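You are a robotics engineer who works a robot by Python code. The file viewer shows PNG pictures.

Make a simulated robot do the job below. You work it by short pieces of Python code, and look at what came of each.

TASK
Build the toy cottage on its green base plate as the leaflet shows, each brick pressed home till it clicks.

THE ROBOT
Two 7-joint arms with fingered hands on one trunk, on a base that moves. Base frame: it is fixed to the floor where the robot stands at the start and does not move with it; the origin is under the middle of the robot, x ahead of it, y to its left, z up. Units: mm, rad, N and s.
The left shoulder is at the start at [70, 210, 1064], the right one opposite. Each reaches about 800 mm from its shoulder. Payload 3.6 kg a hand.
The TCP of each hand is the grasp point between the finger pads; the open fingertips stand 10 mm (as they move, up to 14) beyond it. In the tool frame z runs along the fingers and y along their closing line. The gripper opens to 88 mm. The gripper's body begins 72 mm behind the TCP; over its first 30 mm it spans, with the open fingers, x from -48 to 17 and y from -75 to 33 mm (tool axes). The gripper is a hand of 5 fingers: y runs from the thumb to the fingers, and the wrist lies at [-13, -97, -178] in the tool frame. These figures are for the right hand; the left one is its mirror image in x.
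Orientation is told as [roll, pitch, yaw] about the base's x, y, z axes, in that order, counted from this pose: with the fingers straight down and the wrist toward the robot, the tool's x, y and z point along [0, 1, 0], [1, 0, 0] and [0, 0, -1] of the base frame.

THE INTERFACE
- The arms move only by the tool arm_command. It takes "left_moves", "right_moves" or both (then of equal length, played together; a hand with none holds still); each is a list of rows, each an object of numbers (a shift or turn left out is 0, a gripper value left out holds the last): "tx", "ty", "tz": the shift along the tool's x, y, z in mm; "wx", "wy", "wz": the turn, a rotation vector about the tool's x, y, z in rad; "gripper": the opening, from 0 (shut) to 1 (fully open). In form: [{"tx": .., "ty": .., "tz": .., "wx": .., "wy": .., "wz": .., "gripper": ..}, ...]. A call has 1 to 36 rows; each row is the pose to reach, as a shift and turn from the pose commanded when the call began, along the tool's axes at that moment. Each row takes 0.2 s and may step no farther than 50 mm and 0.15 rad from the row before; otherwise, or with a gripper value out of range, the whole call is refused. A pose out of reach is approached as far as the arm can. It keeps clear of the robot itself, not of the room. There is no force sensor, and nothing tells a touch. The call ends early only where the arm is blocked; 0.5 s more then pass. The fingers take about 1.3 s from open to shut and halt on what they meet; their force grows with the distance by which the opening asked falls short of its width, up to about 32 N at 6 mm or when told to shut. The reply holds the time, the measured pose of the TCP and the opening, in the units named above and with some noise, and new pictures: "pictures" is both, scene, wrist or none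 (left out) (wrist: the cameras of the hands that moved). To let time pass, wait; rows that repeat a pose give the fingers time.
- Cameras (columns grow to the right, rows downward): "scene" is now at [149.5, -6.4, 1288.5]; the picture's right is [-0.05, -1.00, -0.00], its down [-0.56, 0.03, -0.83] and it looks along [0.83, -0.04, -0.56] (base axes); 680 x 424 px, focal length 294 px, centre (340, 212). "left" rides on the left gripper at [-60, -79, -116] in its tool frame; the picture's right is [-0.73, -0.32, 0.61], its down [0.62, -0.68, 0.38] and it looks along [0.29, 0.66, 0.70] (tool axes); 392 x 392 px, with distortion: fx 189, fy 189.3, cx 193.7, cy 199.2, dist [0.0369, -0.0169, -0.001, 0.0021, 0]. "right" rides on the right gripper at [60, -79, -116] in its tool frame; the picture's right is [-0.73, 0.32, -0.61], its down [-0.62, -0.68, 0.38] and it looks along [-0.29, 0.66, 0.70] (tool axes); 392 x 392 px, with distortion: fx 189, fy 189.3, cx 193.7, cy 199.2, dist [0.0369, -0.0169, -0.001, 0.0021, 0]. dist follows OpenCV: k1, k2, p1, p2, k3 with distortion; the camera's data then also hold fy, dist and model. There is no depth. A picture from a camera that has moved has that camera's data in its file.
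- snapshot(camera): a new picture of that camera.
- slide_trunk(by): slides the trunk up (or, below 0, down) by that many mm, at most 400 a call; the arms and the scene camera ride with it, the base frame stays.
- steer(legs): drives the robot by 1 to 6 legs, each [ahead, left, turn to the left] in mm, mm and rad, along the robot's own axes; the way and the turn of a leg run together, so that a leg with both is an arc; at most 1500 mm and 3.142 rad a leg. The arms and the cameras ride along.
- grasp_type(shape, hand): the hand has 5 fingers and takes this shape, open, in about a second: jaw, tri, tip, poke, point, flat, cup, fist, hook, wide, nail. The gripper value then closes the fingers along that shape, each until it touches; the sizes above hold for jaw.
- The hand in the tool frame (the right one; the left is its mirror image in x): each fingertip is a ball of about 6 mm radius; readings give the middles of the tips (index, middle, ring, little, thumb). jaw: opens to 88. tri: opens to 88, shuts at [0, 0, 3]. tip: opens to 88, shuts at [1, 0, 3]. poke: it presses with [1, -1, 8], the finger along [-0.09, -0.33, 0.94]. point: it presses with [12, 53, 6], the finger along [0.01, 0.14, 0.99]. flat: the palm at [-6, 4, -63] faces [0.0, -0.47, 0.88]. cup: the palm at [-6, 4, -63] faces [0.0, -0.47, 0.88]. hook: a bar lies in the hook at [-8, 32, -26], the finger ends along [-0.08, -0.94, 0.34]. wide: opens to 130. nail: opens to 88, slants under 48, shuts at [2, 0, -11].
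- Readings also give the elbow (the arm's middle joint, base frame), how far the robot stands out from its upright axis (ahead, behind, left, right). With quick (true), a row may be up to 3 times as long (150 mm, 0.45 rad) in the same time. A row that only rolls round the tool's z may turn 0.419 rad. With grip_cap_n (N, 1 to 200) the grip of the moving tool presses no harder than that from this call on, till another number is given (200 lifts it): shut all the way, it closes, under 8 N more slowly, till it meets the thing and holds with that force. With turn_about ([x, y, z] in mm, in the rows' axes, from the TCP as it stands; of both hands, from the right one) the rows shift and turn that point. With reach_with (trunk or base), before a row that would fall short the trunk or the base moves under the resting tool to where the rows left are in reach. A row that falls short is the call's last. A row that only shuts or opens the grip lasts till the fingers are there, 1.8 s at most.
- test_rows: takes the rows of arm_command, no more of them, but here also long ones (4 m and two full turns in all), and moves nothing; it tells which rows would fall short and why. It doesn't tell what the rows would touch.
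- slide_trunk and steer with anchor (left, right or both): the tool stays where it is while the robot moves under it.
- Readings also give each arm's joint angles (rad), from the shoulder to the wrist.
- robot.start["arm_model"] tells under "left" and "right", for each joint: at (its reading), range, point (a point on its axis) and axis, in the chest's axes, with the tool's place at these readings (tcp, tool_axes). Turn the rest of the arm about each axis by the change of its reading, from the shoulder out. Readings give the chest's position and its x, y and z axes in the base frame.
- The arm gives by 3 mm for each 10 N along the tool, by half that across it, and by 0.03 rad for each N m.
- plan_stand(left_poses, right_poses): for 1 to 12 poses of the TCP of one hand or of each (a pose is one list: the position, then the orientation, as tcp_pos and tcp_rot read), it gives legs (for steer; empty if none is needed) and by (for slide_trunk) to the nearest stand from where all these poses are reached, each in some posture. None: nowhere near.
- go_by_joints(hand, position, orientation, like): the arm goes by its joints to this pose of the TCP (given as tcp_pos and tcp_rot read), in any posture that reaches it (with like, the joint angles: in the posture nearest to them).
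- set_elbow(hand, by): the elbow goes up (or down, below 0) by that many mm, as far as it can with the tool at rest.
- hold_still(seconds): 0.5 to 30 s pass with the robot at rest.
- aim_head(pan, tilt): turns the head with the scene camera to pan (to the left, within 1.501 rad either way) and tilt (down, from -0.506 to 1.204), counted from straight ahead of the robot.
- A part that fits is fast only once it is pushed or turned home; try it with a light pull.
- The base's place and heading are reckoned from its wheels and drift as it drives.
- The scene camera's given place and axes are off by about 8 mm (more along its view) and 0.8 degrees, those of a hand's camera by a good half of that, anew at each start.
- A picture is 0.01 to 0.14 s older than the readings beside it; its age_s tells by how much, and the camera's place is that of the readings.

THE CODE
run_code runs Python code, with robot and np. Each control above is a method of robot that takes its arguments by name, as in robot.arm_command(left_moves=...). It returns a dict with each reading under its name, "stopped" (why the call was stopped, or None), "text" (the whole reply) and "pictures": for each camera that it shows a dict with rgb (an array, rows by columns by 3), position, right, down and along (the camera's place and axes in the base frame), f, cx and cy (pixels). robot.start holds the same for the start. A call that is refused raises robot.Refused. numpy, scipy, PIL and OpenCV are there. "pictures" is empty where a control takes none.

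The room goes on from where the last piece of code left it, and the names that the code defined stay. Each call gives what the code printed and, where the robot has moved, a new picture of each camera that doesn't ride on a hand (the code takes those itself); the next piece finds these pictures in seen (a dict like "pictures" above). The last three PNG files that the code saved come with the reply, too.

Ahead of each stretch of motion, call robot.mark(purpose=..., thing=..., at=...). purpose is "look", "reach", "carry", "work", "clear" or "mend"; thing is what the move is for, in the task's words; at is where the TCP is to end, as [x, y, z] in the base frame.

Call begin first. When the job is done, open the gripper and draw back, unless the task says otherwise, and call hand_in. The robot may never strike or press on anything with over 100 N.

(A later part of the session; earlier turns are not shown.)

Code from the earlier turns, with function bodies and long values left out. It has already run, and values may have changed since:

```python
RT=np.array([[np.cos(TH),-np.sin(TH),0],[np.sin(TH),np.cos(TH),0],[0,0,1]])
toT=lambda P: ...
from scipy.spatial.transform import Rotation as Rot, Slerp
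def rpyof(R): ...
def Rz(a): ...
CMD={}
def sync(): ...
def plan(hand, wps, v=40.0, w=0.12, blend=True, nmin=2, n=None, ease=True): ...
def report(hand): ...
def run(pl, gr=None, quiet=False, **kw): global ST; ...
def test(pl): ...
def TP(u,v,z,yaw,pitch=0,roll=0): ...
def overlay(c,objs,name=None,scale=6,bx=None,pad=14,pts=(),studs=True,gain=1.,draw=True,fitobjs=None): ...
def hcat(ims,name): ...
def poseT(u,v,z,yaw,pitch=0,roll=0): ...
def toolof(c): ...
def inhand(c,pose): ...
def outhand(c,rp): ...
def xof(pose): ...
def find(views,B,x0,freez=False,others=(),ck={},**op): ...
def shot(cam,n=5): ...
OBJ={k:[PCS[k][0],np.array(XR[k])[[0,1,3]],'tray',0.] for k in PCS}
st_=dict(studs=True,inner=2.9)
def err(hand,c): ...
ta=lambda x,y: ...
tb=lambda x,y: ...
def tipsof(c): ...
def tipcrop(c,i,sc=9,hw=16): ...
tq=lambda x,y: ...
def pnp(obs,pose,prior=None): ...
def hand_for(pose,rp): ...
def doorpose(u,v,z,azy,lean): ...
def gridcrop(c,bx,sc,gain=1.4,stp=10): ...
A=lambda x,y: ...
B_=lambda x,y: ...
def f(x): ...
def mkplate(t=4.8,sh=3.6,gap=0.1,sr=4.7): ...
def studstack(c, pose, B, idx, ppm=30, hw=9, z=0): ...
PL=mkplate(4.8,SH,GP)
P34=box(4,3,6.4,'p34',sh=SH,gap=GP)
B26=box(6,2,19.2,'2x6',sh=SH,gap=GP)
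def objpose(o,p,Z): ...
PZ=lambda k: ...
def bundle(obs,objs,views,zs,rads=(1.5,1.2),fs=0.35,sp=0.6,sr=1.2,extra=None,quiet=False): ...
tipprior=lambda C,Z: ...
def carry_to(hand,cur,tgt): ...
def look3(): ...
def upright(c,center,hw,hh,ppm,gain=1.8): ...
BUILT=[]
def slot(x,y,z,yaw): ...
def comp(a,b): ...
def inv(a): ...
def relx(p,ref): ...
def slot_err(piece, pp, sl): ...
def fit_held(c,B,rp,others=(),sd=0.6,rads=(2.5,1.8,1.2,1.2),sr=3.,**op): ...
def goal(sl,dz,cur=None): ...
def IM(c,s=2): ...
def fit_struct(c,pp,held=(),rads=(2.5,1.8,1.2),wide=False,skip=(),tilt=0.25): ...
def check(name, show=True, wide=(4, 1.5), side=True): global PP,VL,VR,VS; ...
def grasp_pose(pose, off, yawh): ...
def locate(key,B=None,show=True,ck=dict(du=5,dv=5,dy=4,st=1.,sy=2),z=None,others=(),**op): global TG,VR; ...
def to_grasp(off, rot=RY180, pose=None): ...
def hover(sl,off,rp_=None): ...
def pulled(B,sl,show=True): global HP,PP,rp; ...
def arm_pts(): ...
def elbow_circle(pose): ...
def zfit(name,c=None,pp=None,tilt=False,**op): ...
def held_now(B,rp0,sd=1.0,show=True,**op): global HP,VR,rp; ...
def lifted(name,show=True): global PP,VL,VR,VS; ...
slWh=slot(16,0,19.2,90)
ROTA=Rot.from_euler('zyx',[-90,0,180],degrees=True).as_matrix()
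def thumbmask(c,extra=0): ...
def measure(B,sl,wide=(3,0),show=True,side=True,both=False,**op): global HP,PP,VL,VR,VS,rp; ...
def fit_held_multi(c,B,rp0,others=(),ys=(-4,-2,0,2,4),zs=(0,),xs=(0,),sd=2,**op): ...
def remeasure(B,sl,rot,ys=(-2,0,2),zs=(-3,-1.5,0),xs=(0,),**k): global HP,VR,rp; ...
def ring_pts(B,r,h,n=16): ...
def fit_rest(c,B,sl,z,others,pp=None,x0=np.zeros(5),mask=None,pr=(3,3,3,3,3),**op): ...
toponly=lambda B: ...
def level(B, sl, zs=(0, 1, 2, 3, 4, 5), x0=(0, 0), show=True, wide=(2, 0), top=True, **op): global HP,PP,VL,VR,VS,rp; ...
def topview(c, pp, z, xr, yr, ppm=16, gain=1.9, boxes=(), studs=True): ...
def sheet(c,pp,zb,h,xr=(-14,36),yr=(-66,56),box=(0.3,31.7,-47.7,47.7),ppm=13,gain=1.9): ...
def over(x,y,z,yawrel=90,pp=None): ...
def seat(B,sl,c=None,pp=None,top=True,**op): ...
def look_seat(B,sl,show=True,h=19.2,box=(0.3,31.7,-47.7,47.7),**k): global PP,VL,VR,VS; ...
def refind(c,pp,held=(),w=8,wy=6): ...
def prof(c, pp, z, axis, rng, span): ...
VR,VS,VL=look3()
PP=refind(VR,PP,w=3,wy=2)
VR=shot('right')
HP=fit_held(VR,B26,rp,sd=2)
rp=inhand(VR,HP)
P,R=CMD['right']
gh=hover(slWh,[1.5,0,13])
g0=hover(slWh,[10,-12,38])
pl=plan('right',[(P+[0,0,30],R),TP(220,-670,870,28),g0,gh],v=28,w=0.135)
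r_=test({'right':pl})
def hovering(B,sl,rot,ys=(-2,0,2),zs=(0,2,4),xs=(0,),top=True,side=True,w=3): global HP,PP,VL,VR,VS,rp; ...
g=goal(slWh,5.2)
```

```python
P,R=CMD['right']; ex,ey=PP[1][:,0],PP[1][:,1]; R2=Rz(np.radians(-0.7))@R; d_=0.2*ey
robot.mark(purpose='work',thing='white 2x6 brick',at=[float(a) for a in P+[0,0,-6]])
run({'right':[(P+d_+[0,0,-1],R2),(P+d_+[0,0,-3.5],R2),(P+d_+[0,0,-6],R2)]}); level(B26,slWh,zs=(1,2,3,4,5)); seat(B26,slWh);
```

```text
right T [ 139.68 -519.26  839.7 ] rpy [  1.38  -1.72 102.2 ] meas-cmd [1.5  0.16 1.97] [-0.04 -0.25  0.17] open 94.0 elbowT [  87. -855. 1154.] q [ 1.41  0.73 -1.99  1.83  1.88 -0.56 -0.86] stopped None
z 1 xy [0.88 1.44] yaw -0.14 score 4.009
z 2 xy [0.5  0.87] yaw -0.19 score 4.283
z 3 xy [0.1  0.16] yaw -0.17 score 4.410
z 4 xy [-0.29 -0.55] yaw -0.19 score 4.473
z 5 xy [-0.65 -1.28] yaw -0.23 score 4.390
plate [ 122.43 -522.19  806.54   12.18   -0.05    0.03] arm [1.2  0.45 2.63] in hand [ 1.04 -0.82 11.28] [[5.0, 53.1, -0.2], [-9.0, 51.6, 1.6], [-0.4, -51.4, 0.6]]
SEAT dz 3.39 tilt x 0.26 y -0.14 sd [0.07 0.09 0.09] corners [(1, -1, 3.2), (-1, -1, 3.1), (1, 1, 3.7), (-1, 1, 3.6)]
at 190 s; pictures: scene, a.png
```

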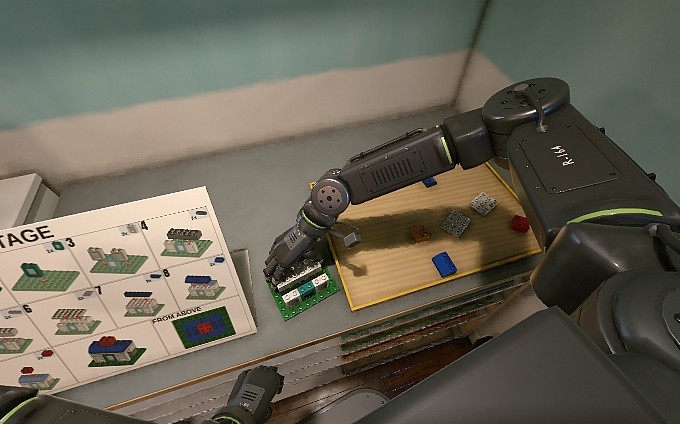

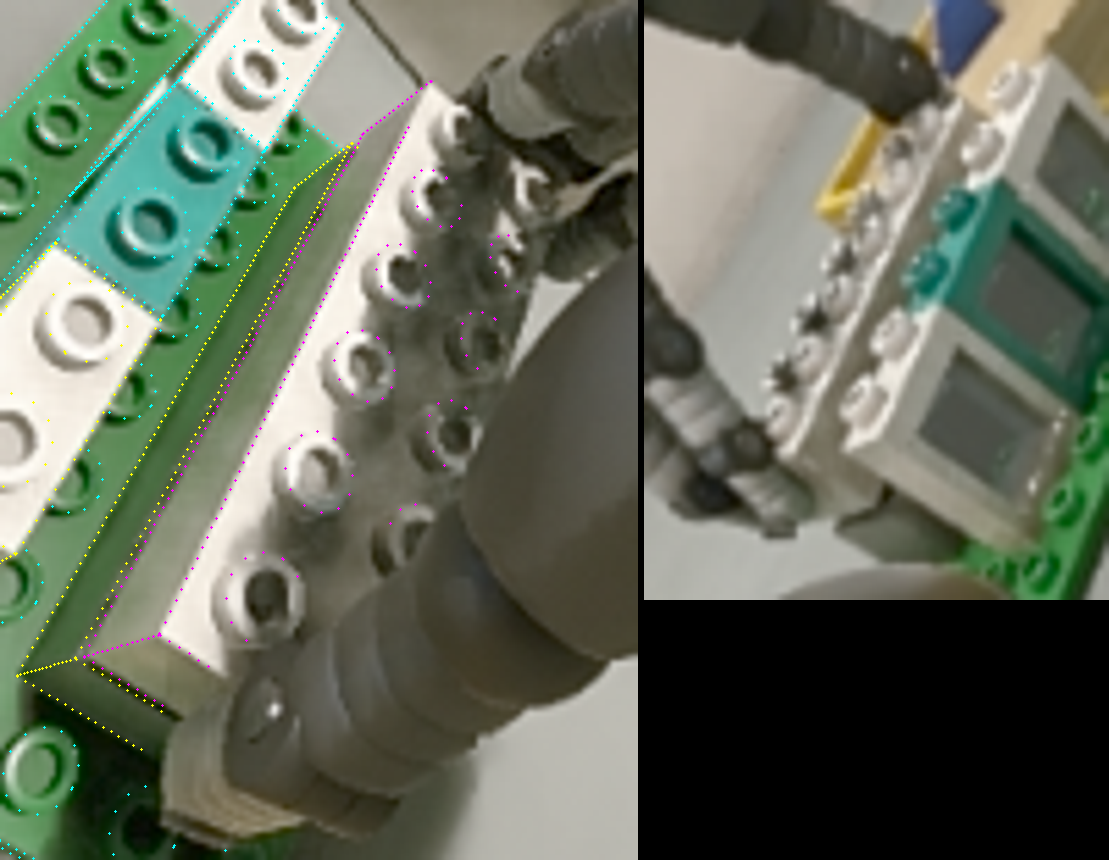

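```python
P,R=CMD['right']
gh=over(12.8,-0.8,63); print(toT(gh[0]),toT(P))
robot.mark(purpose='work',thing='white 2x6 brick',at=[float(a) for a in over(13,0,49)[0]])
ps=[(P+[0,0,3],R),(P+[0,0,4],R),(P+[0,0,17],R),(gh[0]+[0,0,1],gh[1]),gh]
run({'right':ps},{'right':[0.76,0.82,0.82,0.74,0.0]},grip_cap_n=200)
def tips_pl(c=None):
    c=c or VR; tl=comp(inv(PP),toolof(c)); t=tl[0]+c['tips']@tl[1].T; print('tcp',tl[0],'tips',t[[0,1,2,4]].round(1).tolist()); return t
level(B26,slWh,zs=(2,3,4,5)); seat(B26,slWh); tips_pl();
```

```text
[ 135.07 -520.31  869.55] [ 138.17 -519.42  837.73]
right T [ 135.72 -519.34  868.3 ] rpy [ -0.06  -0.06 102.03] meas-cmd [ 0.65  0.98 -1.25] [ 0.07 -0.04 -0.15] open 84.8 elbowT [  88. -859. 1181.] q [ 1.53  0.74 -2.04  1.93  1.8  -0.56 -0.72] stopped None
z 2 xy [0.64 0.69] yaw -0.09 score 4.204
z 3 xy [0.22 0.12] yaw -0.05 score 4.330
z 4 xy [-0.2 -0.4] yaw -0.03 score 4.373
z 5 xy [-0.59 -0.91] yaw -0.01 score 4.325
plate [ 122.28 -521.17  806.45   12.17   -0.01    0.12] arm [ 0.38  2.41 -0.43] in hand [-2.2  -2.41 40.28] [[4.7, 46.1, 2.1], [-9.3, 47.1, 4.3], [-0.7, -49.3, 1.2]]
SEAT dz 3.35 tilt x 0.15 y 0.15 sd [0.06 0.07 0.09] corners [(1, -1, 3.2), (-1, -1, 3.3), (1, 1, 3.4), (-1, 1, 3.5)]
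tcp [13.61  2.01 63.48] tips [[9.0, 48.1, 61.4], [23.0, 49.1, 59.2], [36.3, 47.8, 63.7], [14.2, -47.3, 62.3]]
at 197 s; pictures: scene, a.png
```

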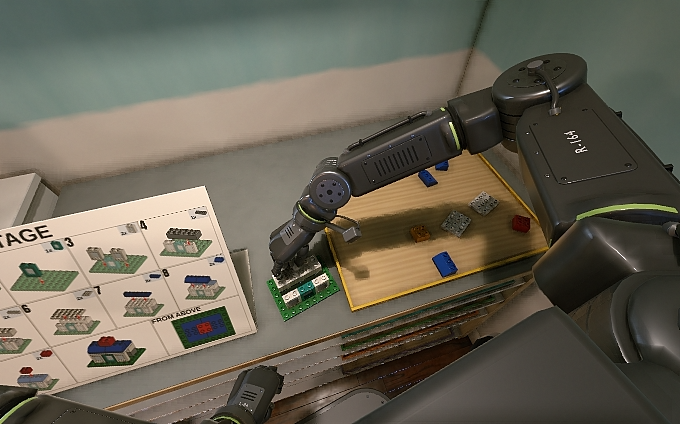

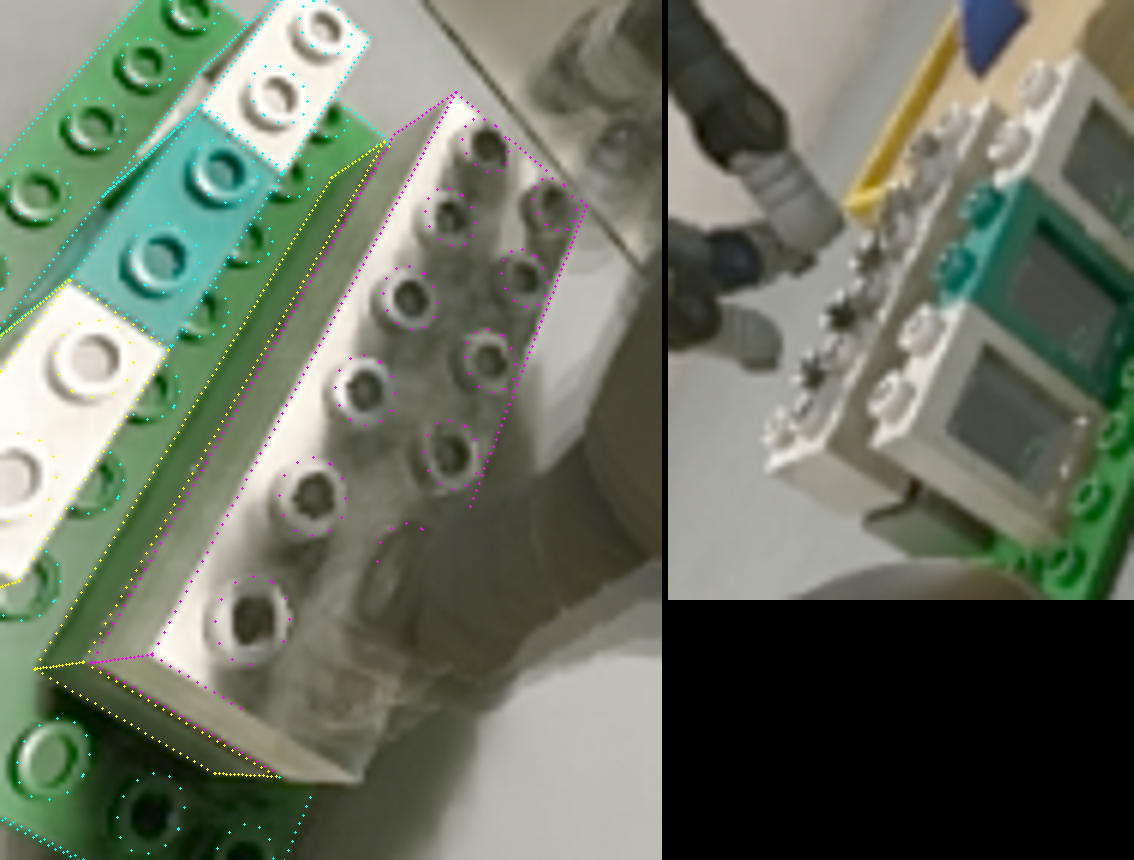

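```python
P,R=CMD['right']; ex,ey=PP[1][:,0],PP[1][:,1]; d_=-0.8*ex-2.5*ey
run({'right':[(P+d_+[0,0,z],R) for z in (-4,-9,-15,-21,-26,-30,-32)]})
def after_press(B,sl,**k):
    global PP
    c=shot('right'); c['mask']=c['mask']|thumbmask(c,1); bb=BUILT[:]; BUILT[:]=[b for b in bb if b[1] is not sl]; PP=refind(c,PP,[(B,comp(PP,sl))],w=3,wy=2); BUILT[:]=bb
    x=look_seat(B,sl,**k); seat(B,sl,top=False); tips_pl(); return x
after_press(B26,slWh); c,pp=VR,PP
print('white top: front',prof(c,pp,38.4,'x',(-2,2.5),(-46,-34)),prof(c,pp,38.4,'x',(-2,2.5),(20,44)),'back',prof(c,pp,38.4,'x',(29.5,34),(-46,-20)),'near',prof(c,pp,38.4,'y',(-50,-45),(2,14)),prof(c,pp,38.4,'y',(-50,-45),(18,30)),'far',prof(c,pp,38.4,'y',(45,50.5),(2,12)))
print('wall top: front',prof(c,pp,38.4,'x',(-34,-29.5),(-46,-18)),'back',prof(c,pp,38.4,'x',(-18.5,-14),(-46,-18)),prof(c,pp,38.4,'x',(-18.5,-14),(18,46)),'near',prof(c,pp,38.4,'y',(-50,-45),(-30,-18)),'far',prof(c,pp,38.4,'y',(45.5,50.5),(-30,-18)))
```

```text
right T [ 137.84 -519.15  857.8 ] rpy [  0.23   0.06 102.15] meas-cmd [0. 0. 0.] [0. 0. 0.] open 0.2 elbowT [  86. -860. 1168.] q [ 1.49  0.74 -2.02  1.9   1.8  -0.57 -0.74] stopped stopped in row 7 (right hand): the arm was blocked; the commanded pose is now the measured one
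clock: 199.0
left_tcp_pos: [615.2, -492.3, 797.6]
left_tcp_rot: [0.001, -0.003, 0.212]
left_opening: 13.8
left_shape: jaw
left_fingertips: [[-4.4, 12.7, 2.5], [8.8, 12.7, 2.8], [24.3, 12.8, 0.5], [35.5, 15.4, -9.8], [0.0, -12.2, 1.8]]
left_joint angles: [1.192, 0.529, -2.414, 2.45, -0.15, -1.34, 1.723]
left_elbow: [435.7, -241.1, 1078.6]
right_tcp_pos: [819.3, -427.5, 857.8]
right_tcp_rot: [0.004, 0.001, 2.549]
right_opening: 0.2
right_shape: wide
right_fingertips: [[4.4, 11.9, 2.8], [-9.0, -0.7, 0.6], [-23.4, 1.7, -0.4], [-35.5, 4.3, -10.6], [1.7, 2.1, 0.5]]
right_joint angles: [1.487, 0.74, -2.016, 1.901, 1.801, -0.569, -0.745]
right_elbow: [1018.4, -709.2, 1168.0]
right joints allow a turn about the tool's z of: [0.175, -2.793]
trunk travel left (down, up): [-740.0, 200.0]
robot x, y, heading: [511.2, -705.2, 0.902]
stands out: [483.0, 267.0, 423.0, 470.0]
chest position: [515.4, -703.4, 1202.6]
chest axes: [[0.6206, 0.7841, -0.0036], [-0.7842, 0.6206, -0.0005], [0.0018, 0.0032, 1.0]]
head pan, tilt: [-0.45, 0.922]
stopped in row 7 (right hand): the arm was blocked; the commanded pose is now the measured one
plate [ 122.93 -522.14  805.21   12.27   -0.08    0.13] arm [-0.27  0.55 -0.48]
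SEAT dz 1.70 tilt x 0.04 y -6.15 sd [0.09 0.07 0.11] corners [(1, -1, 3.3), (-1, -1, -0.0), (1, 1, 3.4), (-1, 1, 0.0)]
SEAT dz 1.80 tilt x 0.09 y -6.23 sd [0.08 0.07 0.1 ] corners [(1, -1, 3.4), (-1, -1, 0.0), (1, 1, 3.6), (-1, 1, 0.2)]
tcp [14.97  1.07 51.61] tips [[10.6, 13.0, 48.8], [24.0, 0.4, 51.0], [38.4, 2.7, 51.9], [13.3, 3.2, 51.1]]
white top: front -1.71 -1.66 back 31.39 near -47.67 -47.06 far 46.21
wall top: front -31.81 back -16.3 -16.1 near -47.86 far 47.75
at 199 s; pictures: scene, a.png
```

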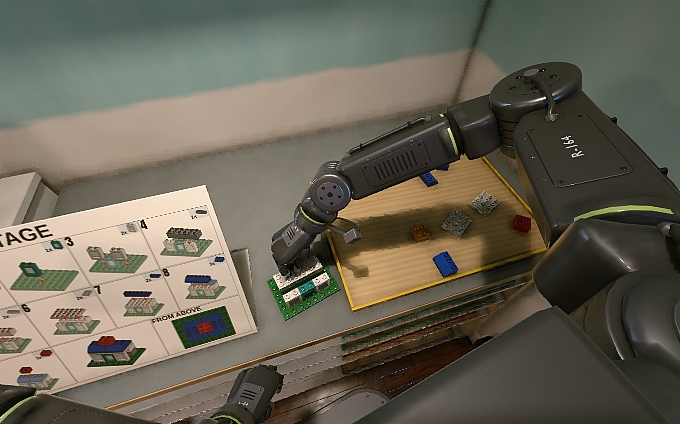

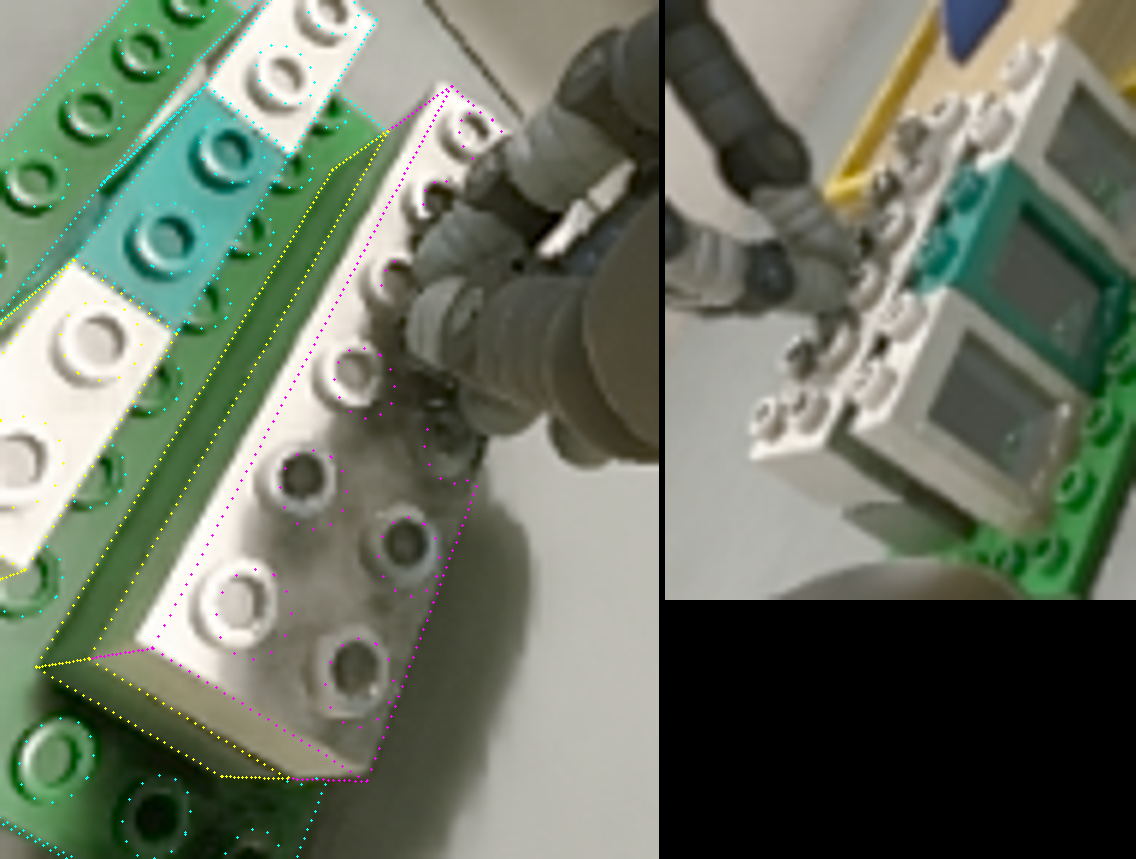

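```python
sync(); P,R=CMD['right']; ex,ey=PP[1][:,0],PP[1][:,1]; d_=10*ex-6*ey
run({'right':[(P+[0,0,8],R),(P+0.3*d_+[0,0,12],R),(P+d_+[0,0,12],R)]})
after_press(B26,slWh);
```

```text
right T [ 146.07 -524.3   869.6 ] rpy [ -0.17  -0.23 102.09] meas-cmd [-2.81 -1.41 -0.2 ] [ 0.36 -0.33 -0.06] open 0.2 elbowT [  82. -865. 1171.] q [ 1.49  0.76 -1.99  1.89  1.83 -0.61 -0.78] stopped None
plate [ 120.69 -522.63  805.91   12.7     0.03    0.18] arm [-3.01 -0.73 -0.1 ]
SEAT dz 1.86 tilt x 0.01 y -6.34 sd [0.07 0.07 0.09] corners [(1, -1, 3.6), (-1, -1, 0.1), (1, 1, 3.6), (-1, 1, 0.1)]
SEAT dz 1.88 tilt x 0.03 y -6.34 sd [0.07 0.07 0.09] corners [(1, -1, 3.6), (-1, -1, 0.1), (1, 1, 3.6), (-1, 1, 0.2)]
tcp [24.27 -5.59 63.93] tips [[20.0, 6.4, 61.1], [33.0, -6.7, 62.1], [47.7, -4.1, 64.4], [23.3, -1.5, 63.7]]
at 200 s; pictures: scene, a.png
```

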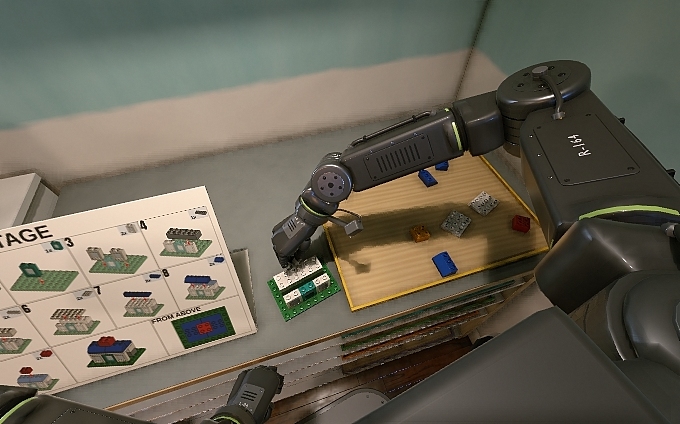

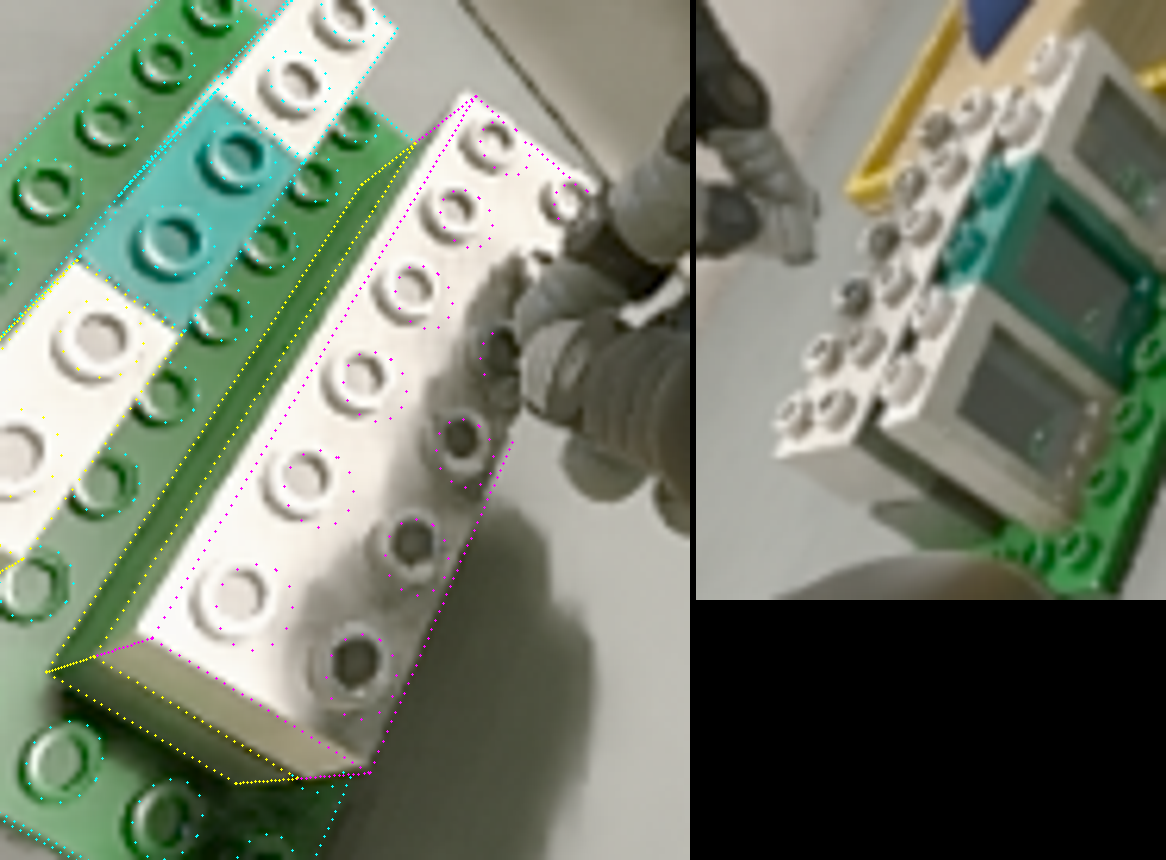

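```python
P,R=CMD['right']; ex,ey=PP[1][:,0],PP[1][:,1]; d_=1.5*ex-1.0*ey
run({'right':[(P+d_+[0,0,z],R) for z in (-5,-11,-16,-21,-25)]})
def edges(z,c=None):
    c=c or VR; pp=PP
    print('top: front',prof(c,pp,z,'x',(-2.5,2.5),(-46,-34)),prof(c,pp,z,'x',(-2.5,2.5),(20,44)),'back',prof(c,pp,z,'x',(29.5,34),(-46,-20)),'near',prof(c,pp,z,'y',(-50,-45),(2,14)),prof(c,pp,z,'y',(-50,-45),(18,30)),'far',prof(c,pp,z,'y',(45,50.5),(2,12)))
after_press(B26,slWh); edges(38.4)
```

```text
right T [ 149.85 -522.39  851.2 ] rpy [ -0.23  -0.57 102.03] meas-cmd [-0.72  1.15  6.4 ] [ 0.71 -0.32 -0.12] open 0.2 elbowT [  88. -861. 1161.] q [ 1.44  0.74 -1.98  1.83  1.85 -0.58 -0.84] stopped None
plate [ 120.75 -525.9   803.81   12.58    0.      0.07] arm [-1.21  1.16  6.73]
SEAT dz 0.26 tilt x 0.06 y 0.17 sd [0.06 0.06 0.08] corners [(1, -1, 0.2), (-1, -1, 0.3), (1, 1, 0.3), (-1, 1, 0.4)]
SEAT dz 0.20 tilt x 0.05 y 0.21 sd [0.06 0.06 0.08] corners [(1, -1, 0.1), (-1, -1, 0.2), (1, 1, 0.2), (-1, 1, 0.3)]
tcp [28.21 -2.61 48.04] tips [[21.8, 0.1, 48.8], [37.0, -6.6, 47.6], [51.6, -1.2, 48.6], [29.6, 13.2, 54.6]]
top: front 0.21 0.24 back 31.71 near -47.84 -47.96 far 48.26
at 202 s; pictures: scene, a.png
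```

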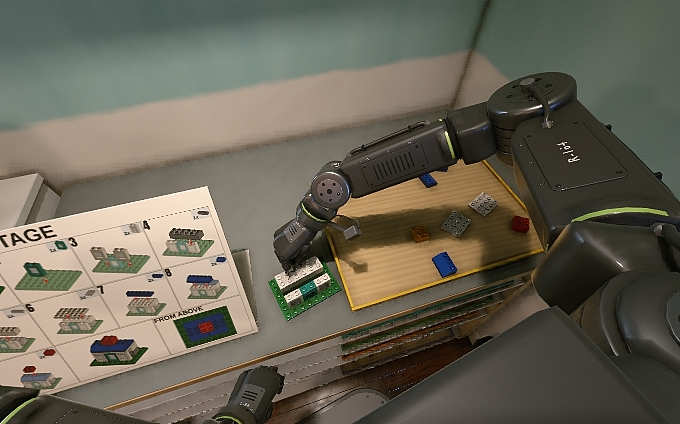

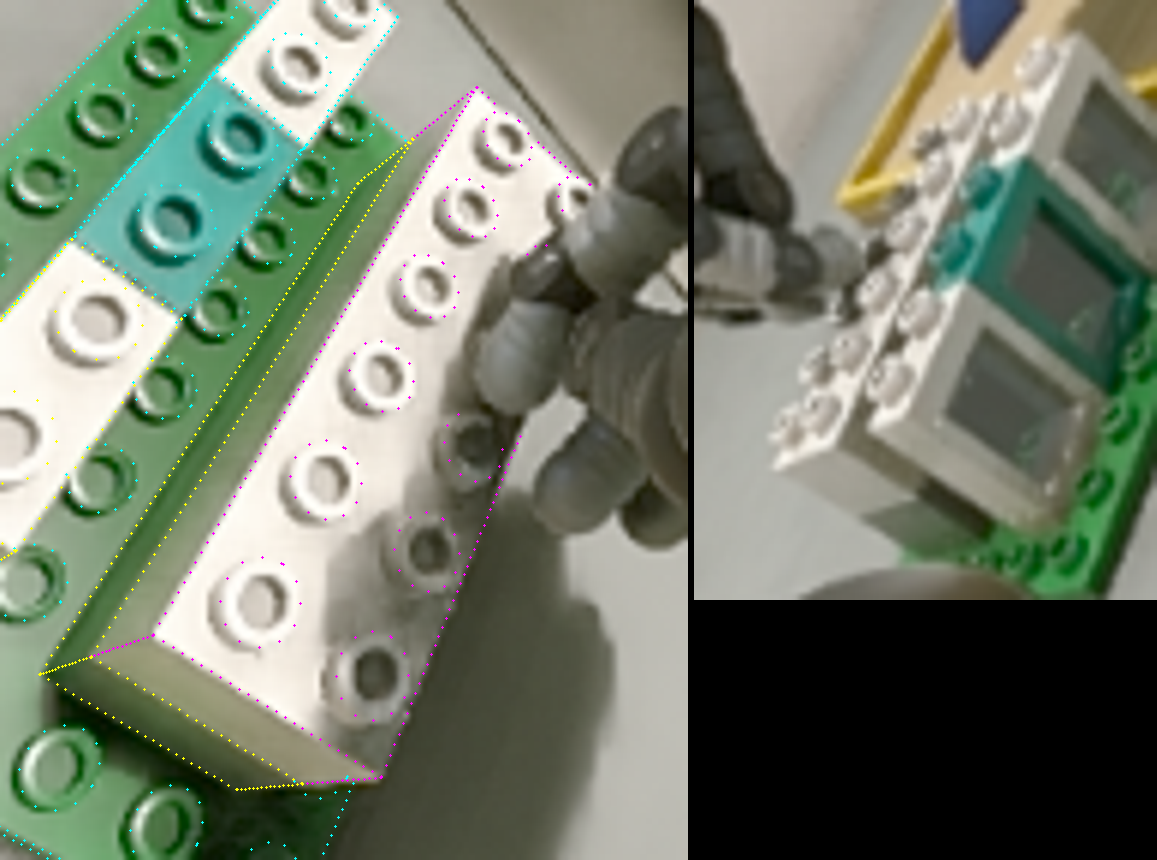

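```python
P,R=CMD['right']
run({'right':[(P+[0,0,z],R) for z in (-3,-5.5)]})
after_press(B26,slWh); edges(38.4)
```

```text
right T [ 150.14 -522.95  850.6 ] rpy [ -0.52  -0.74 101.86] meas-cmd [-0.42  0.59 11.3 ] [ 0.94 -0.56 -0.29] open 0.2 elbowT [  88. -862. 1160.] q [ 1.43  0.73 -1.98  1.83  1.85 -0.58 -0.84] stopped None
plate [ 120.97 -523.92  806.19   12.5     0.07    0.1 ] arm [-1.18  0.99 11.13]
SEAT dz 0.24 tilt x 0.06 y 0.06 sd [0.06 0.06 0.08] corners [(1, -1, 0.2), (-1, -1, 0.2), (1, 1, 0.3), (-1, 1, 0.3)]
SEAT dz 0.18 tilt x 0.06 y 0.09 sd [0.06 0.06 0.08] corners [(1, -1, 0.1), (-1, -1, 0.2), (1, 1, 0.2), (-1, 1, 0.3)]
tcp [27.34 -4.18 44.09] tips [[23.1, -1.0, 45.5], [36.7, -10.3, 43.7], [50.8, -2.8, 44.7], [28.2, 13.0, 51.0]]
top: front 0.19 0.16 back 31.58 near -47.85 -49.49 far 48.41
at 203 s; pictures: scene, a.png
```

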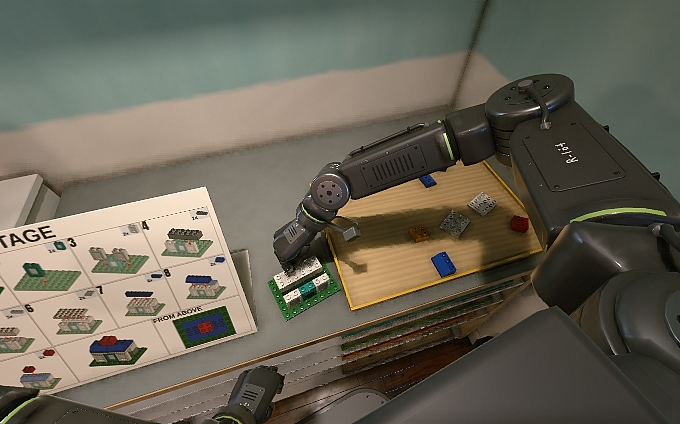

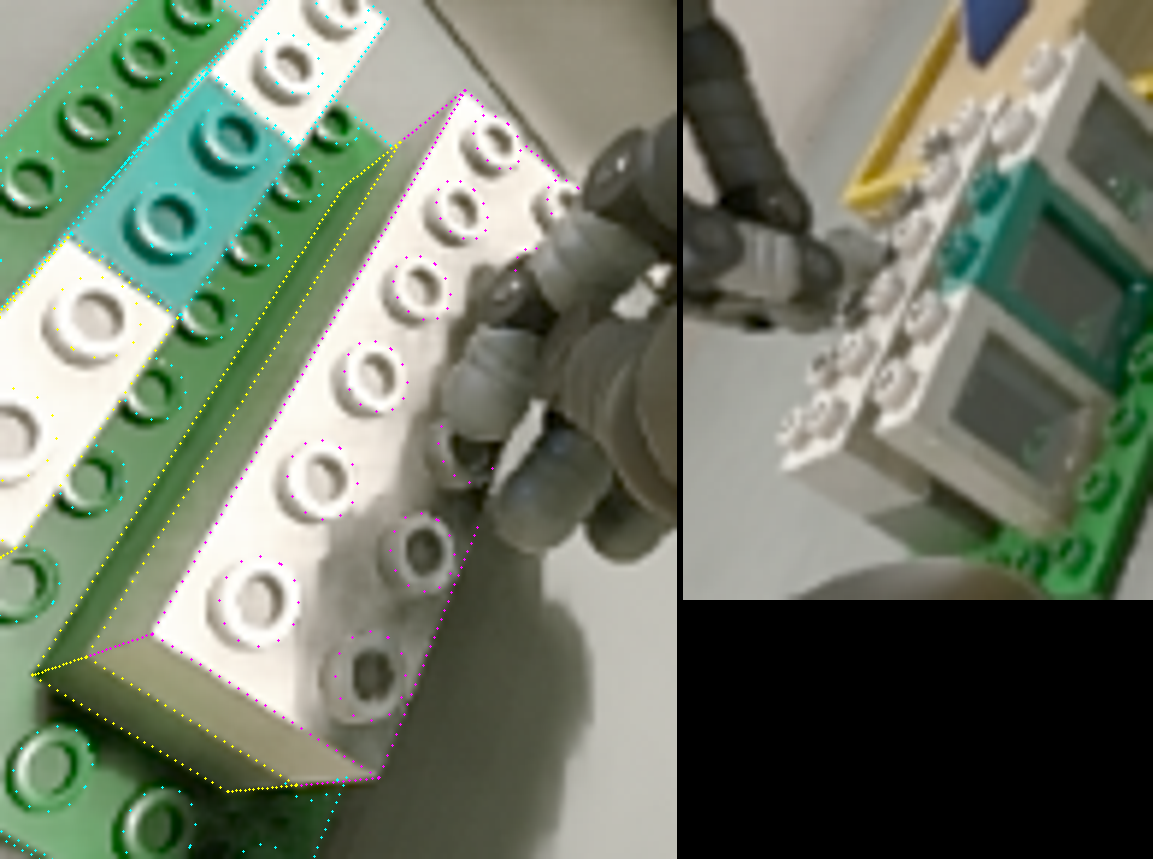

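```python
BUILT.append((B26,slWh,'white'))
P,R=CMD['right']
robot.mark(purpose='clear',thing='white 2x6 brick',at=[float(a) for a in P+[0,0,46]])
run({'right':[(P+[0,0,z],R) for z in (12,29,46)]},{'right':[None,None,0.15]})
def survey(names=None,w=4):
    global VR,VS,VL,PP
    VR,VS,VL=look3(); VR['mask']=VR['m2']=VR['mask']|VR['m2']; PP=refind(VR,PP,w=w,wy=2); print('plate',xof(PP))
    for B,sl,n_ in BUILT:
        if names is None or n_ in names: print(n_,end=' '); seat(B,sl,top=False); zfit(n_)
    objs=[(b,comp(PP,s_)) for b,s_,_ in BUILT][::-1]+[(PL,PP)]
    hcat([overlay(VR,objs,None,860,gain=1.3,pad=10,fitobjs=objs[:-1],draw=False),overlay(VL,objs,None,700,gain=1.4,pad=8,fitobjs=objs[:-1],draw=False)],'a.png')
survey(['white','grey']); edges(38.4)
slP1=slot(0,24,38.4,0); slP2=slot(0,-24,38.4,0)
for key,yw in (('pl2',120.8),('pl2',-59.2),('pl1',111.7),('pl1',-68.3)):
    gg=grasp_pose(PZ(key)[1],[0,0,10],yw); gp=over(0,24,50,0)
    pl=plan('right',[TP(150,-700,890,(102+yw)/2),(gg[0]+[0,0,30],gg[1]),gg,(gg[0]+[0,0,40],gg[1]),TP(140,-700,880,(yw+12)/2),(gp[0]+[0,0,30],gp[1]),gp],v=70,w=0.3,blend=False,ease=False)
    print(key,yw,len(pl)); r_=test({'right':pl}); elbow_circle(gg)
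```

```text
right T [ 149.2  -525.37  884.1 ] rpy [ -0.23  -0.11 102.03] meas-cmd [-1.37 -1.83 -1.2 ] [ 0.26 -0.41 -0.11] open 9.5 elbowT [  84. -871. 1179.] q [ 1.52  0.77 -1.98  1.9   1.86 -0.63 -0.78] stopped None
plate [ 121.24 -523.13  805.96   12.51   -0.      0.2 ]
grey SEAT dz -1.27 tilt x -0.37 y 0.41 sd [0.31 0.18 0.2 ] corners [(1, -1, -1.1), (-1, -1, -0.9), (1, 1, -1.7), (-1, 1, -1.5)]
grey dz, tilt x, tilt y [-0.66 -0.    0.  ] sd [0.16 0.02 0.02]
white SEAT dz 0.06 tilt x 0.00 y 0.11 sd [0.07 0.07 0.08] corners [(1, -1, 0.0), (-1, -1, 0.1), (1, 1, 0.0), (-1, 1, 0.1)]
white dz, tilt x, tilt y [0.11 0.   0.  ] sd [0.05 0.02 0.02]
top: front 0.16 0.19 back 31.7 near -47.85 -49.5 far 47.64
pl2 120.8 14
every row is in reach
right fingertips at the last pose, as now bent (base frame): [[789.0, -424.0, 855.0], [798.0, -438.0, 861.0], [819.0, -430.0, 856.0], [831.0, -436.0, 866.0], [796.0, -424.0, 862.0]]
wrist [ 218. -988.  994.] d 528 r 143 min v -974
pl2 -59.2 17
every row is in reach
right fingertips at the last pose, as now bent (base frame): [[789.0, -424.0, 855.0], [798.0, -438.0, 861.0], [819.0, -430.0, 856.0], [831.0, -436.0, 866.0], [796.0, -424.0, 862.0]]
wrist [  96. -835.  994.] d 368 r 237 min v -998
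pl1 111.7 16
right hand would fall short: row 7, 8 (row 7: joint 3, 6 at its end (1 is at the shoulder); short by 27.0 mm and 0.0 rad; another posture of the arm reaches the last pose; with reach_with the robot looks for a place from which the rows are in reach)
right fingertips at the last pose, as now bent (base frame): [[789.0, -424.0, 855.0], [798.0, -438.0, 861.0], [819.0, -430.0, 856.0], [831.0, -436.0, 866.0], [796.0, -424.0, 862.0]]
wrist [  235. -1097.   994.] d 605 r 0 min v -907
pl1 -68.3 19
every row is in reach
right fingertips at the last pose, as now bent (base frame): [[789.0, -424.0, 855.0], [798.0, -438.0, 861.0], [819.0, -430.0, 856.0], [831.0, -436.0, 866.0], [796.0, -424.0, 862.0]]
wrist [ 139. -926.  994.] d 438 r 205 min v -1000
at 213 s; pictures: scene, a.png
```

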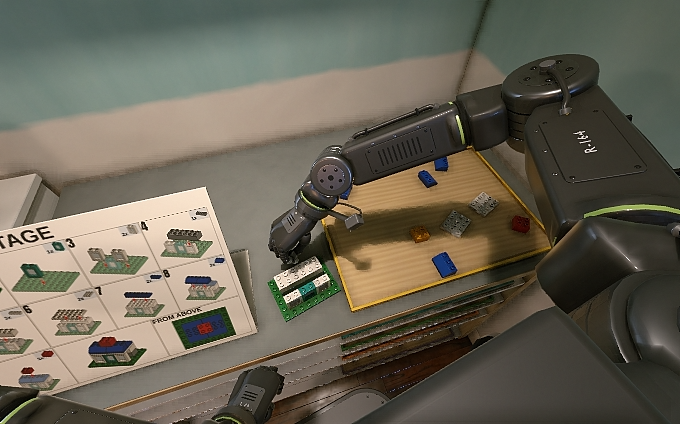

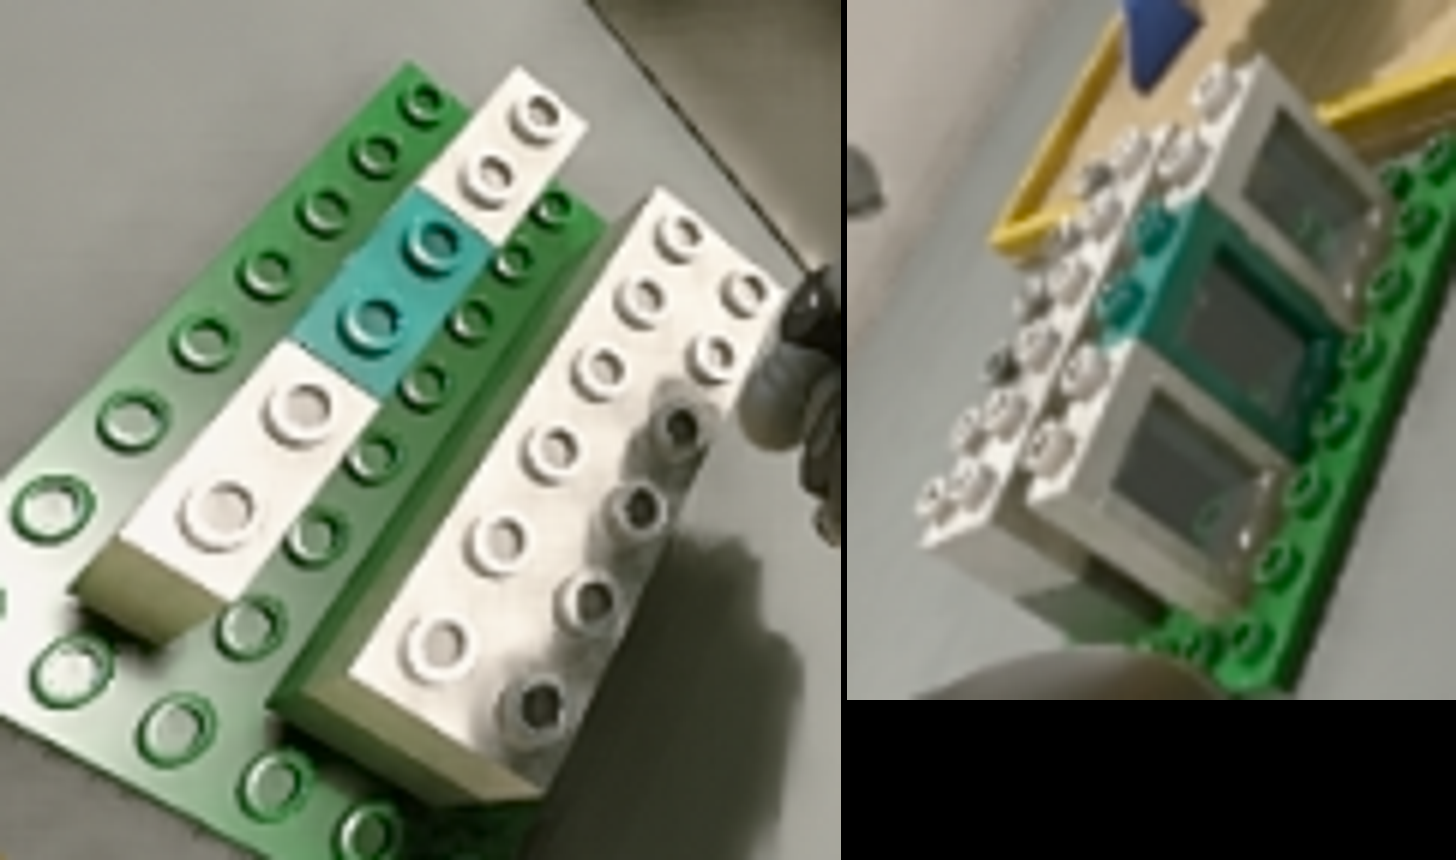

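```python
gg=grasp_pose(PZ('pl2')[1],[0,0,10],120.8)
pl=plan('right',[TP(152,-640,888,108),(gg[0]+[0,0,26],gg[1])],v=45,w=0.125); print(len(pl))
robot.mark(purpose='reach',thing='white 3x4 plate',at=[float(a) for a in gg[0]])
n=len(pl); run({'right':pl},{'right':[float(np.clip(0.15+(i+1)/7*0.5,0,0.65)) for i in range(n)]})
ST=robot.grasp_type(shape='tri',hand='right'); report('right')
x=locate('pl2',ck=dict(du=6,dv=6,dy=4,st=1.,sy=2)); print(np.array(VR['tips']))
```

```text
10
right T [ 156.67 -914.35  841.4 ] rpy [ -0.8   -0.29 120.77] meas-cmd [-0.23 -2.53 -0.66] [ 0.66 -0.54 -0.03] open 85.4 elbowT [ -40. -980. 1171.] q [ 1.36  1.31 -1.93  1.26  2.29 -1.38 -2.27] stopped None
right T [ 156.74 -914.42  841.3 ] rpy [ -0.92   0.   120.77] meas-cmd [-0.16 -2.6  -0.76] [ 0.47 -0.79 -0.03] open 86.6 elbowT [ -39. -979. 1171.] q [ 1.36  1.31 -1.93  1.26  2.28 -1.37 -2.27] stopped None
edges n/median/inl [(412, 0.2, 0.89)]
pl2 found [ 155.6  -911.59  806.46  -58.82] sd [0.03 0.1  0.15 0.08] arm [-1.58 -3.04 -0.45]
in tool [-2.95  2.28 35.5 ] rot [  90.5    -0.65 -179.93]
[[  7.5  47.9   3.1]
 [ -6.9  50.6   3.3]
 [-21.5  -6.4 -42.9]
 [-31.   -8.1 -47.5]
 [ -0.3 -50.    1.2]]
at 217 s; pictures: scene, a.png
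```

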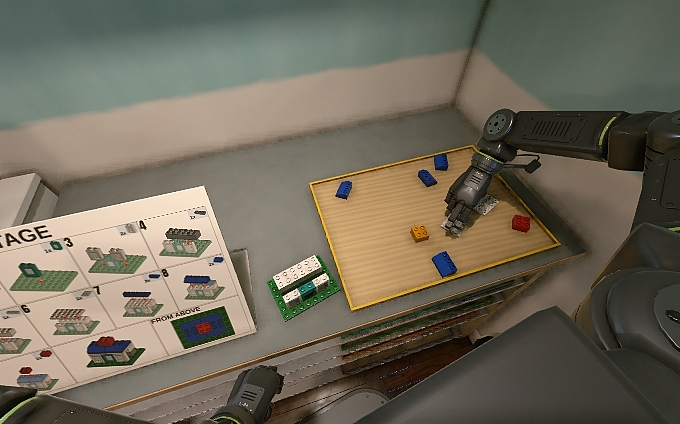

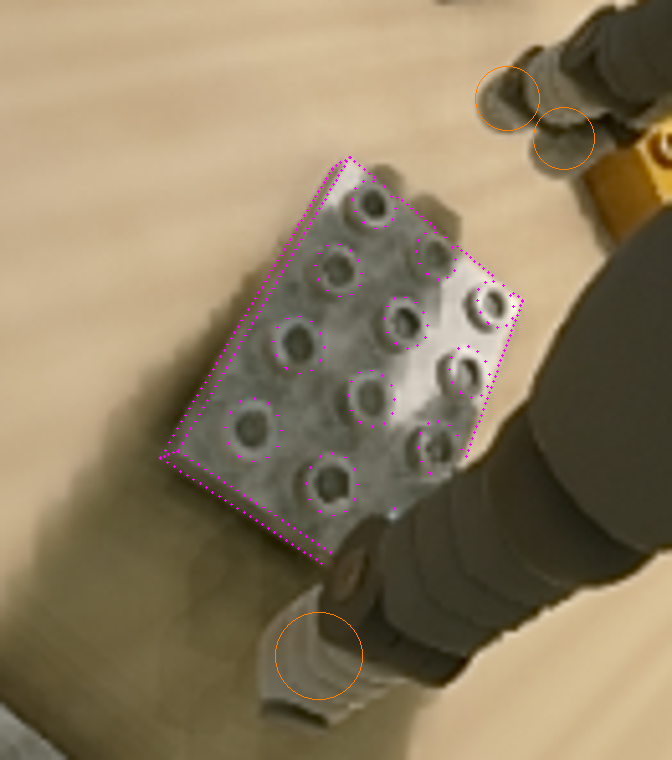

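```python
OBJ['pl2'][1][:]=x[[0,1,3]]
ROTB=Rot.from_euler('zyx',[90,0,180],degrees=True).as_matrix()
g=to_grasp([0,0,10.3],rot=ROTB); print(toT(g[0]),np.degrees(rpyof(RT.T@g[1])))
run({'right':plan('right',[g],n=4)},{'right':[0.94,0.88,0.84,0.83]})
x=locate('pl2',ck=dict(du=2,dv=2,dy=0,st=1.,sy=2)); print(np.array(VR['tips']))
```

```text
[ 158.58 -908.08  816.85] [  0.65   0.07 121.3 ]
right T [ 156.   -908.99  815.7 ] rpy [ -0.23  -0.11 121.23] meas-cmd [-2.58 -0.91 -1.15] [ 0.62 -0.66 -0.07] open 73.6 elbowT [ -27. -973. 1156.] q [ 1.29  1.25 -1.93  1.2   2.31 -1.33 -2.31] stopped None
edges n/median/inl [(313, 0.16, 0.92)]
pl2 found [ 157.18 -911.72  806.06  -58.8 ] sd [0.03 0.11 0.14 0.08] arm [-2.4  -1.14 -1.21]
in tool [ 0.49 -2.4   9.51] rot [  90.     -0.19 -179.81]
[[  7.9  44.1   2.8]
 [ -7.5  42.1   3.2]
 [-21.2  -5.6 -45.4]
 [-31.   -7.3 -52.5]
 [  0.1 -41.5   2.3]]
at 219 s; pictures: scene, a.png
```

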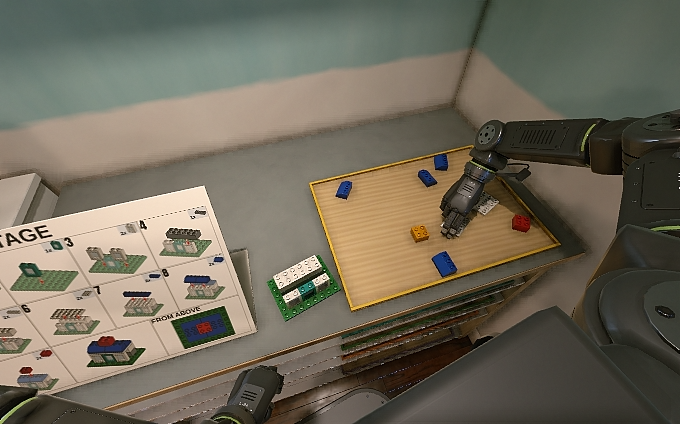

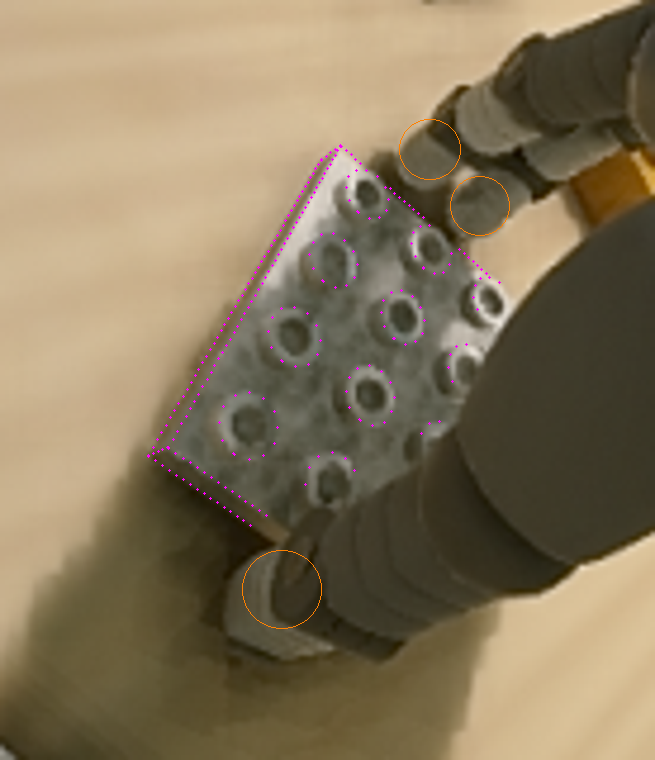

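```python
g=to_grasp([0,-0.6,7.5],rot=inhand(VR,TG)[1])
run({'right':[g]*5},{'right':[0.81,0.77,0.74,0.71,0.68]},grip_cap_n=6)
def grabbed(B,x,rot,sd=2,ck=dict(du=4,dv=4,dy=3,st=1,sy=1),top=False):
    global VR,HP,rp
    VR=shot('right'); VR['mask']=VR['m2']=thumbmask(VR,1)|VR['mask']; op=dict(use=toponly(B)) if top else {}
    x=find([VR],B,x,freez=True,ck=ck,**dict(st_,**op)); print(x)
    rp=inhand(VR,poseT(*x)); HP=fit_held(VR,B,rp,sd=sd,**op); rp=inhand(VR,HP); print('in hand',rp[0],Rot.from_matrix(rp[1]@rot.T).as_rotvec(degrees=True),'world',xof(HP),np.array(VR['tips'])[[0,1,4]].tolist())
    overlay(VR,[(B,HP)],'a.png',760,gain=1.4,pad=30,pts=tipsof(VR))
grabbed(P34,x,ROTB)
```

```text
right T [ 158.44 -910.78  815.4 ] rpy [ -0.23   0.17 121.17] meas-cmd [-0.65 -0.91  0.57] [ 0.37 -0.81 -0.12] open 67.7 elbowT [ -24. -971. 1157.] q [ 1.29  1.24 -1.93  1.2   2.31 -1.34 -2.31] stopped None
edges n/median/inl [(287, 0.19, 0.86)]
[ 156.49 -911.    806.12  -59.78]
edges n/median/inl [(285, 0.18, 0.92)]
in-hand change [ 0.22 -0.6  -0.74] [ 1.15 -0.28  0.25]
in hand [1.16 0.57 9.21] [ 0.89 -0.09  1.33] world [ 156.66 -911.67  806.87  -60.04   -1.15    0.3 ] [[6.8, 38.6, 4.0], [-6.9, 37.8, 2.8], [0.0, -35.2, 3.1]]
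at 220 s; pictures: scene, a.png
```

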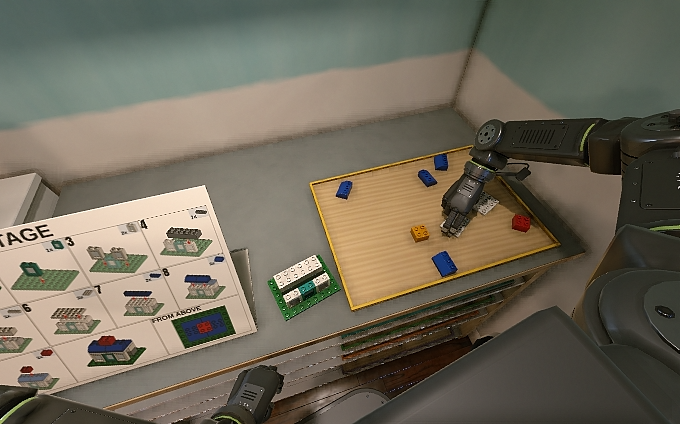

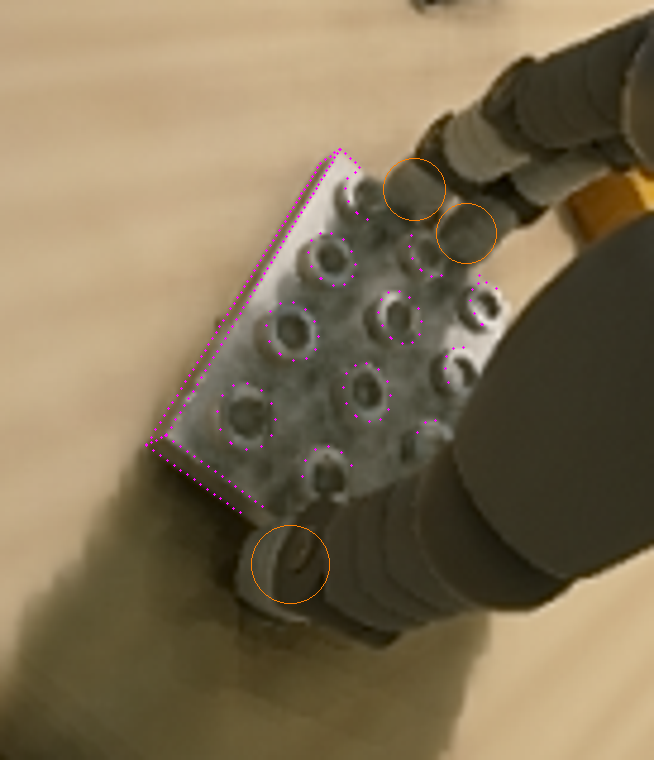

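```python
P,R=CMD['right']
robot.mark(purpose='carry',thing='white 3x4 plate',at=[float(a) for a in over(0,24,48,0)[0]])
run({'right':[(P+[0,0,z],R) for z in (4,10,17)]})
def inhand_check(B,rot,ys=(-2,0,2),zs=(0,2,4),top=False):
    global VR,HP,rp
    VR=shot('right'); VR['mask']=VR['m2']=thumbmask(VR,1)|VR['mask']; op=dict(use=toponly(B)) if top else {}
    HP=fit_held_multi(VR,B,(rp[0],rot),ys=ys,zs=zs,**op); rp=inhand(VR,HP); print('world',xof(HP),np.array(VR['tips'])[[0,1,4]].tolist())
    overlay(VR,[(B,HP)],'a.png',760,gain=1.4,pad=30,pts=tipsof(VR))
inhand_check(P34,ROTB)
```

```text
right T [ 158.35 -913.47  829.4 ] rpy [ -0.11   0.06 121.17] meas-cmd [-0.74 -3.6  -2.43] [ 0.41 -0.65 -0.13] open 62.6 elbowT [ -29. -975. 1164.] q [ 1.31  1.27 -1.91  1.23  2.29 -1.36 -2.28] stopped None
3.7837 [ 0.76  2.21 12.01] [ 6.41 -0.41  1.5 ]
3.7834 [ 0.77  2.17 11.96] [ 6.44 -0.41  1.51]
3.7414 [ 0.53  2.79 12.79] [ 5.52 -0.49  1.43]
3.4120 [ 0.94  1.58 11.55] [ 4.66 -0.28  1.02]
world [ 156.76 -910.03  816.39  -60.27   -6.51    0.51] [[6.7, 36.9, 3.7], [-6.9, 35.1, 2.8], [0.4, -33.0, 3.2]]
at 221 s; pictures: scene, a.png
```

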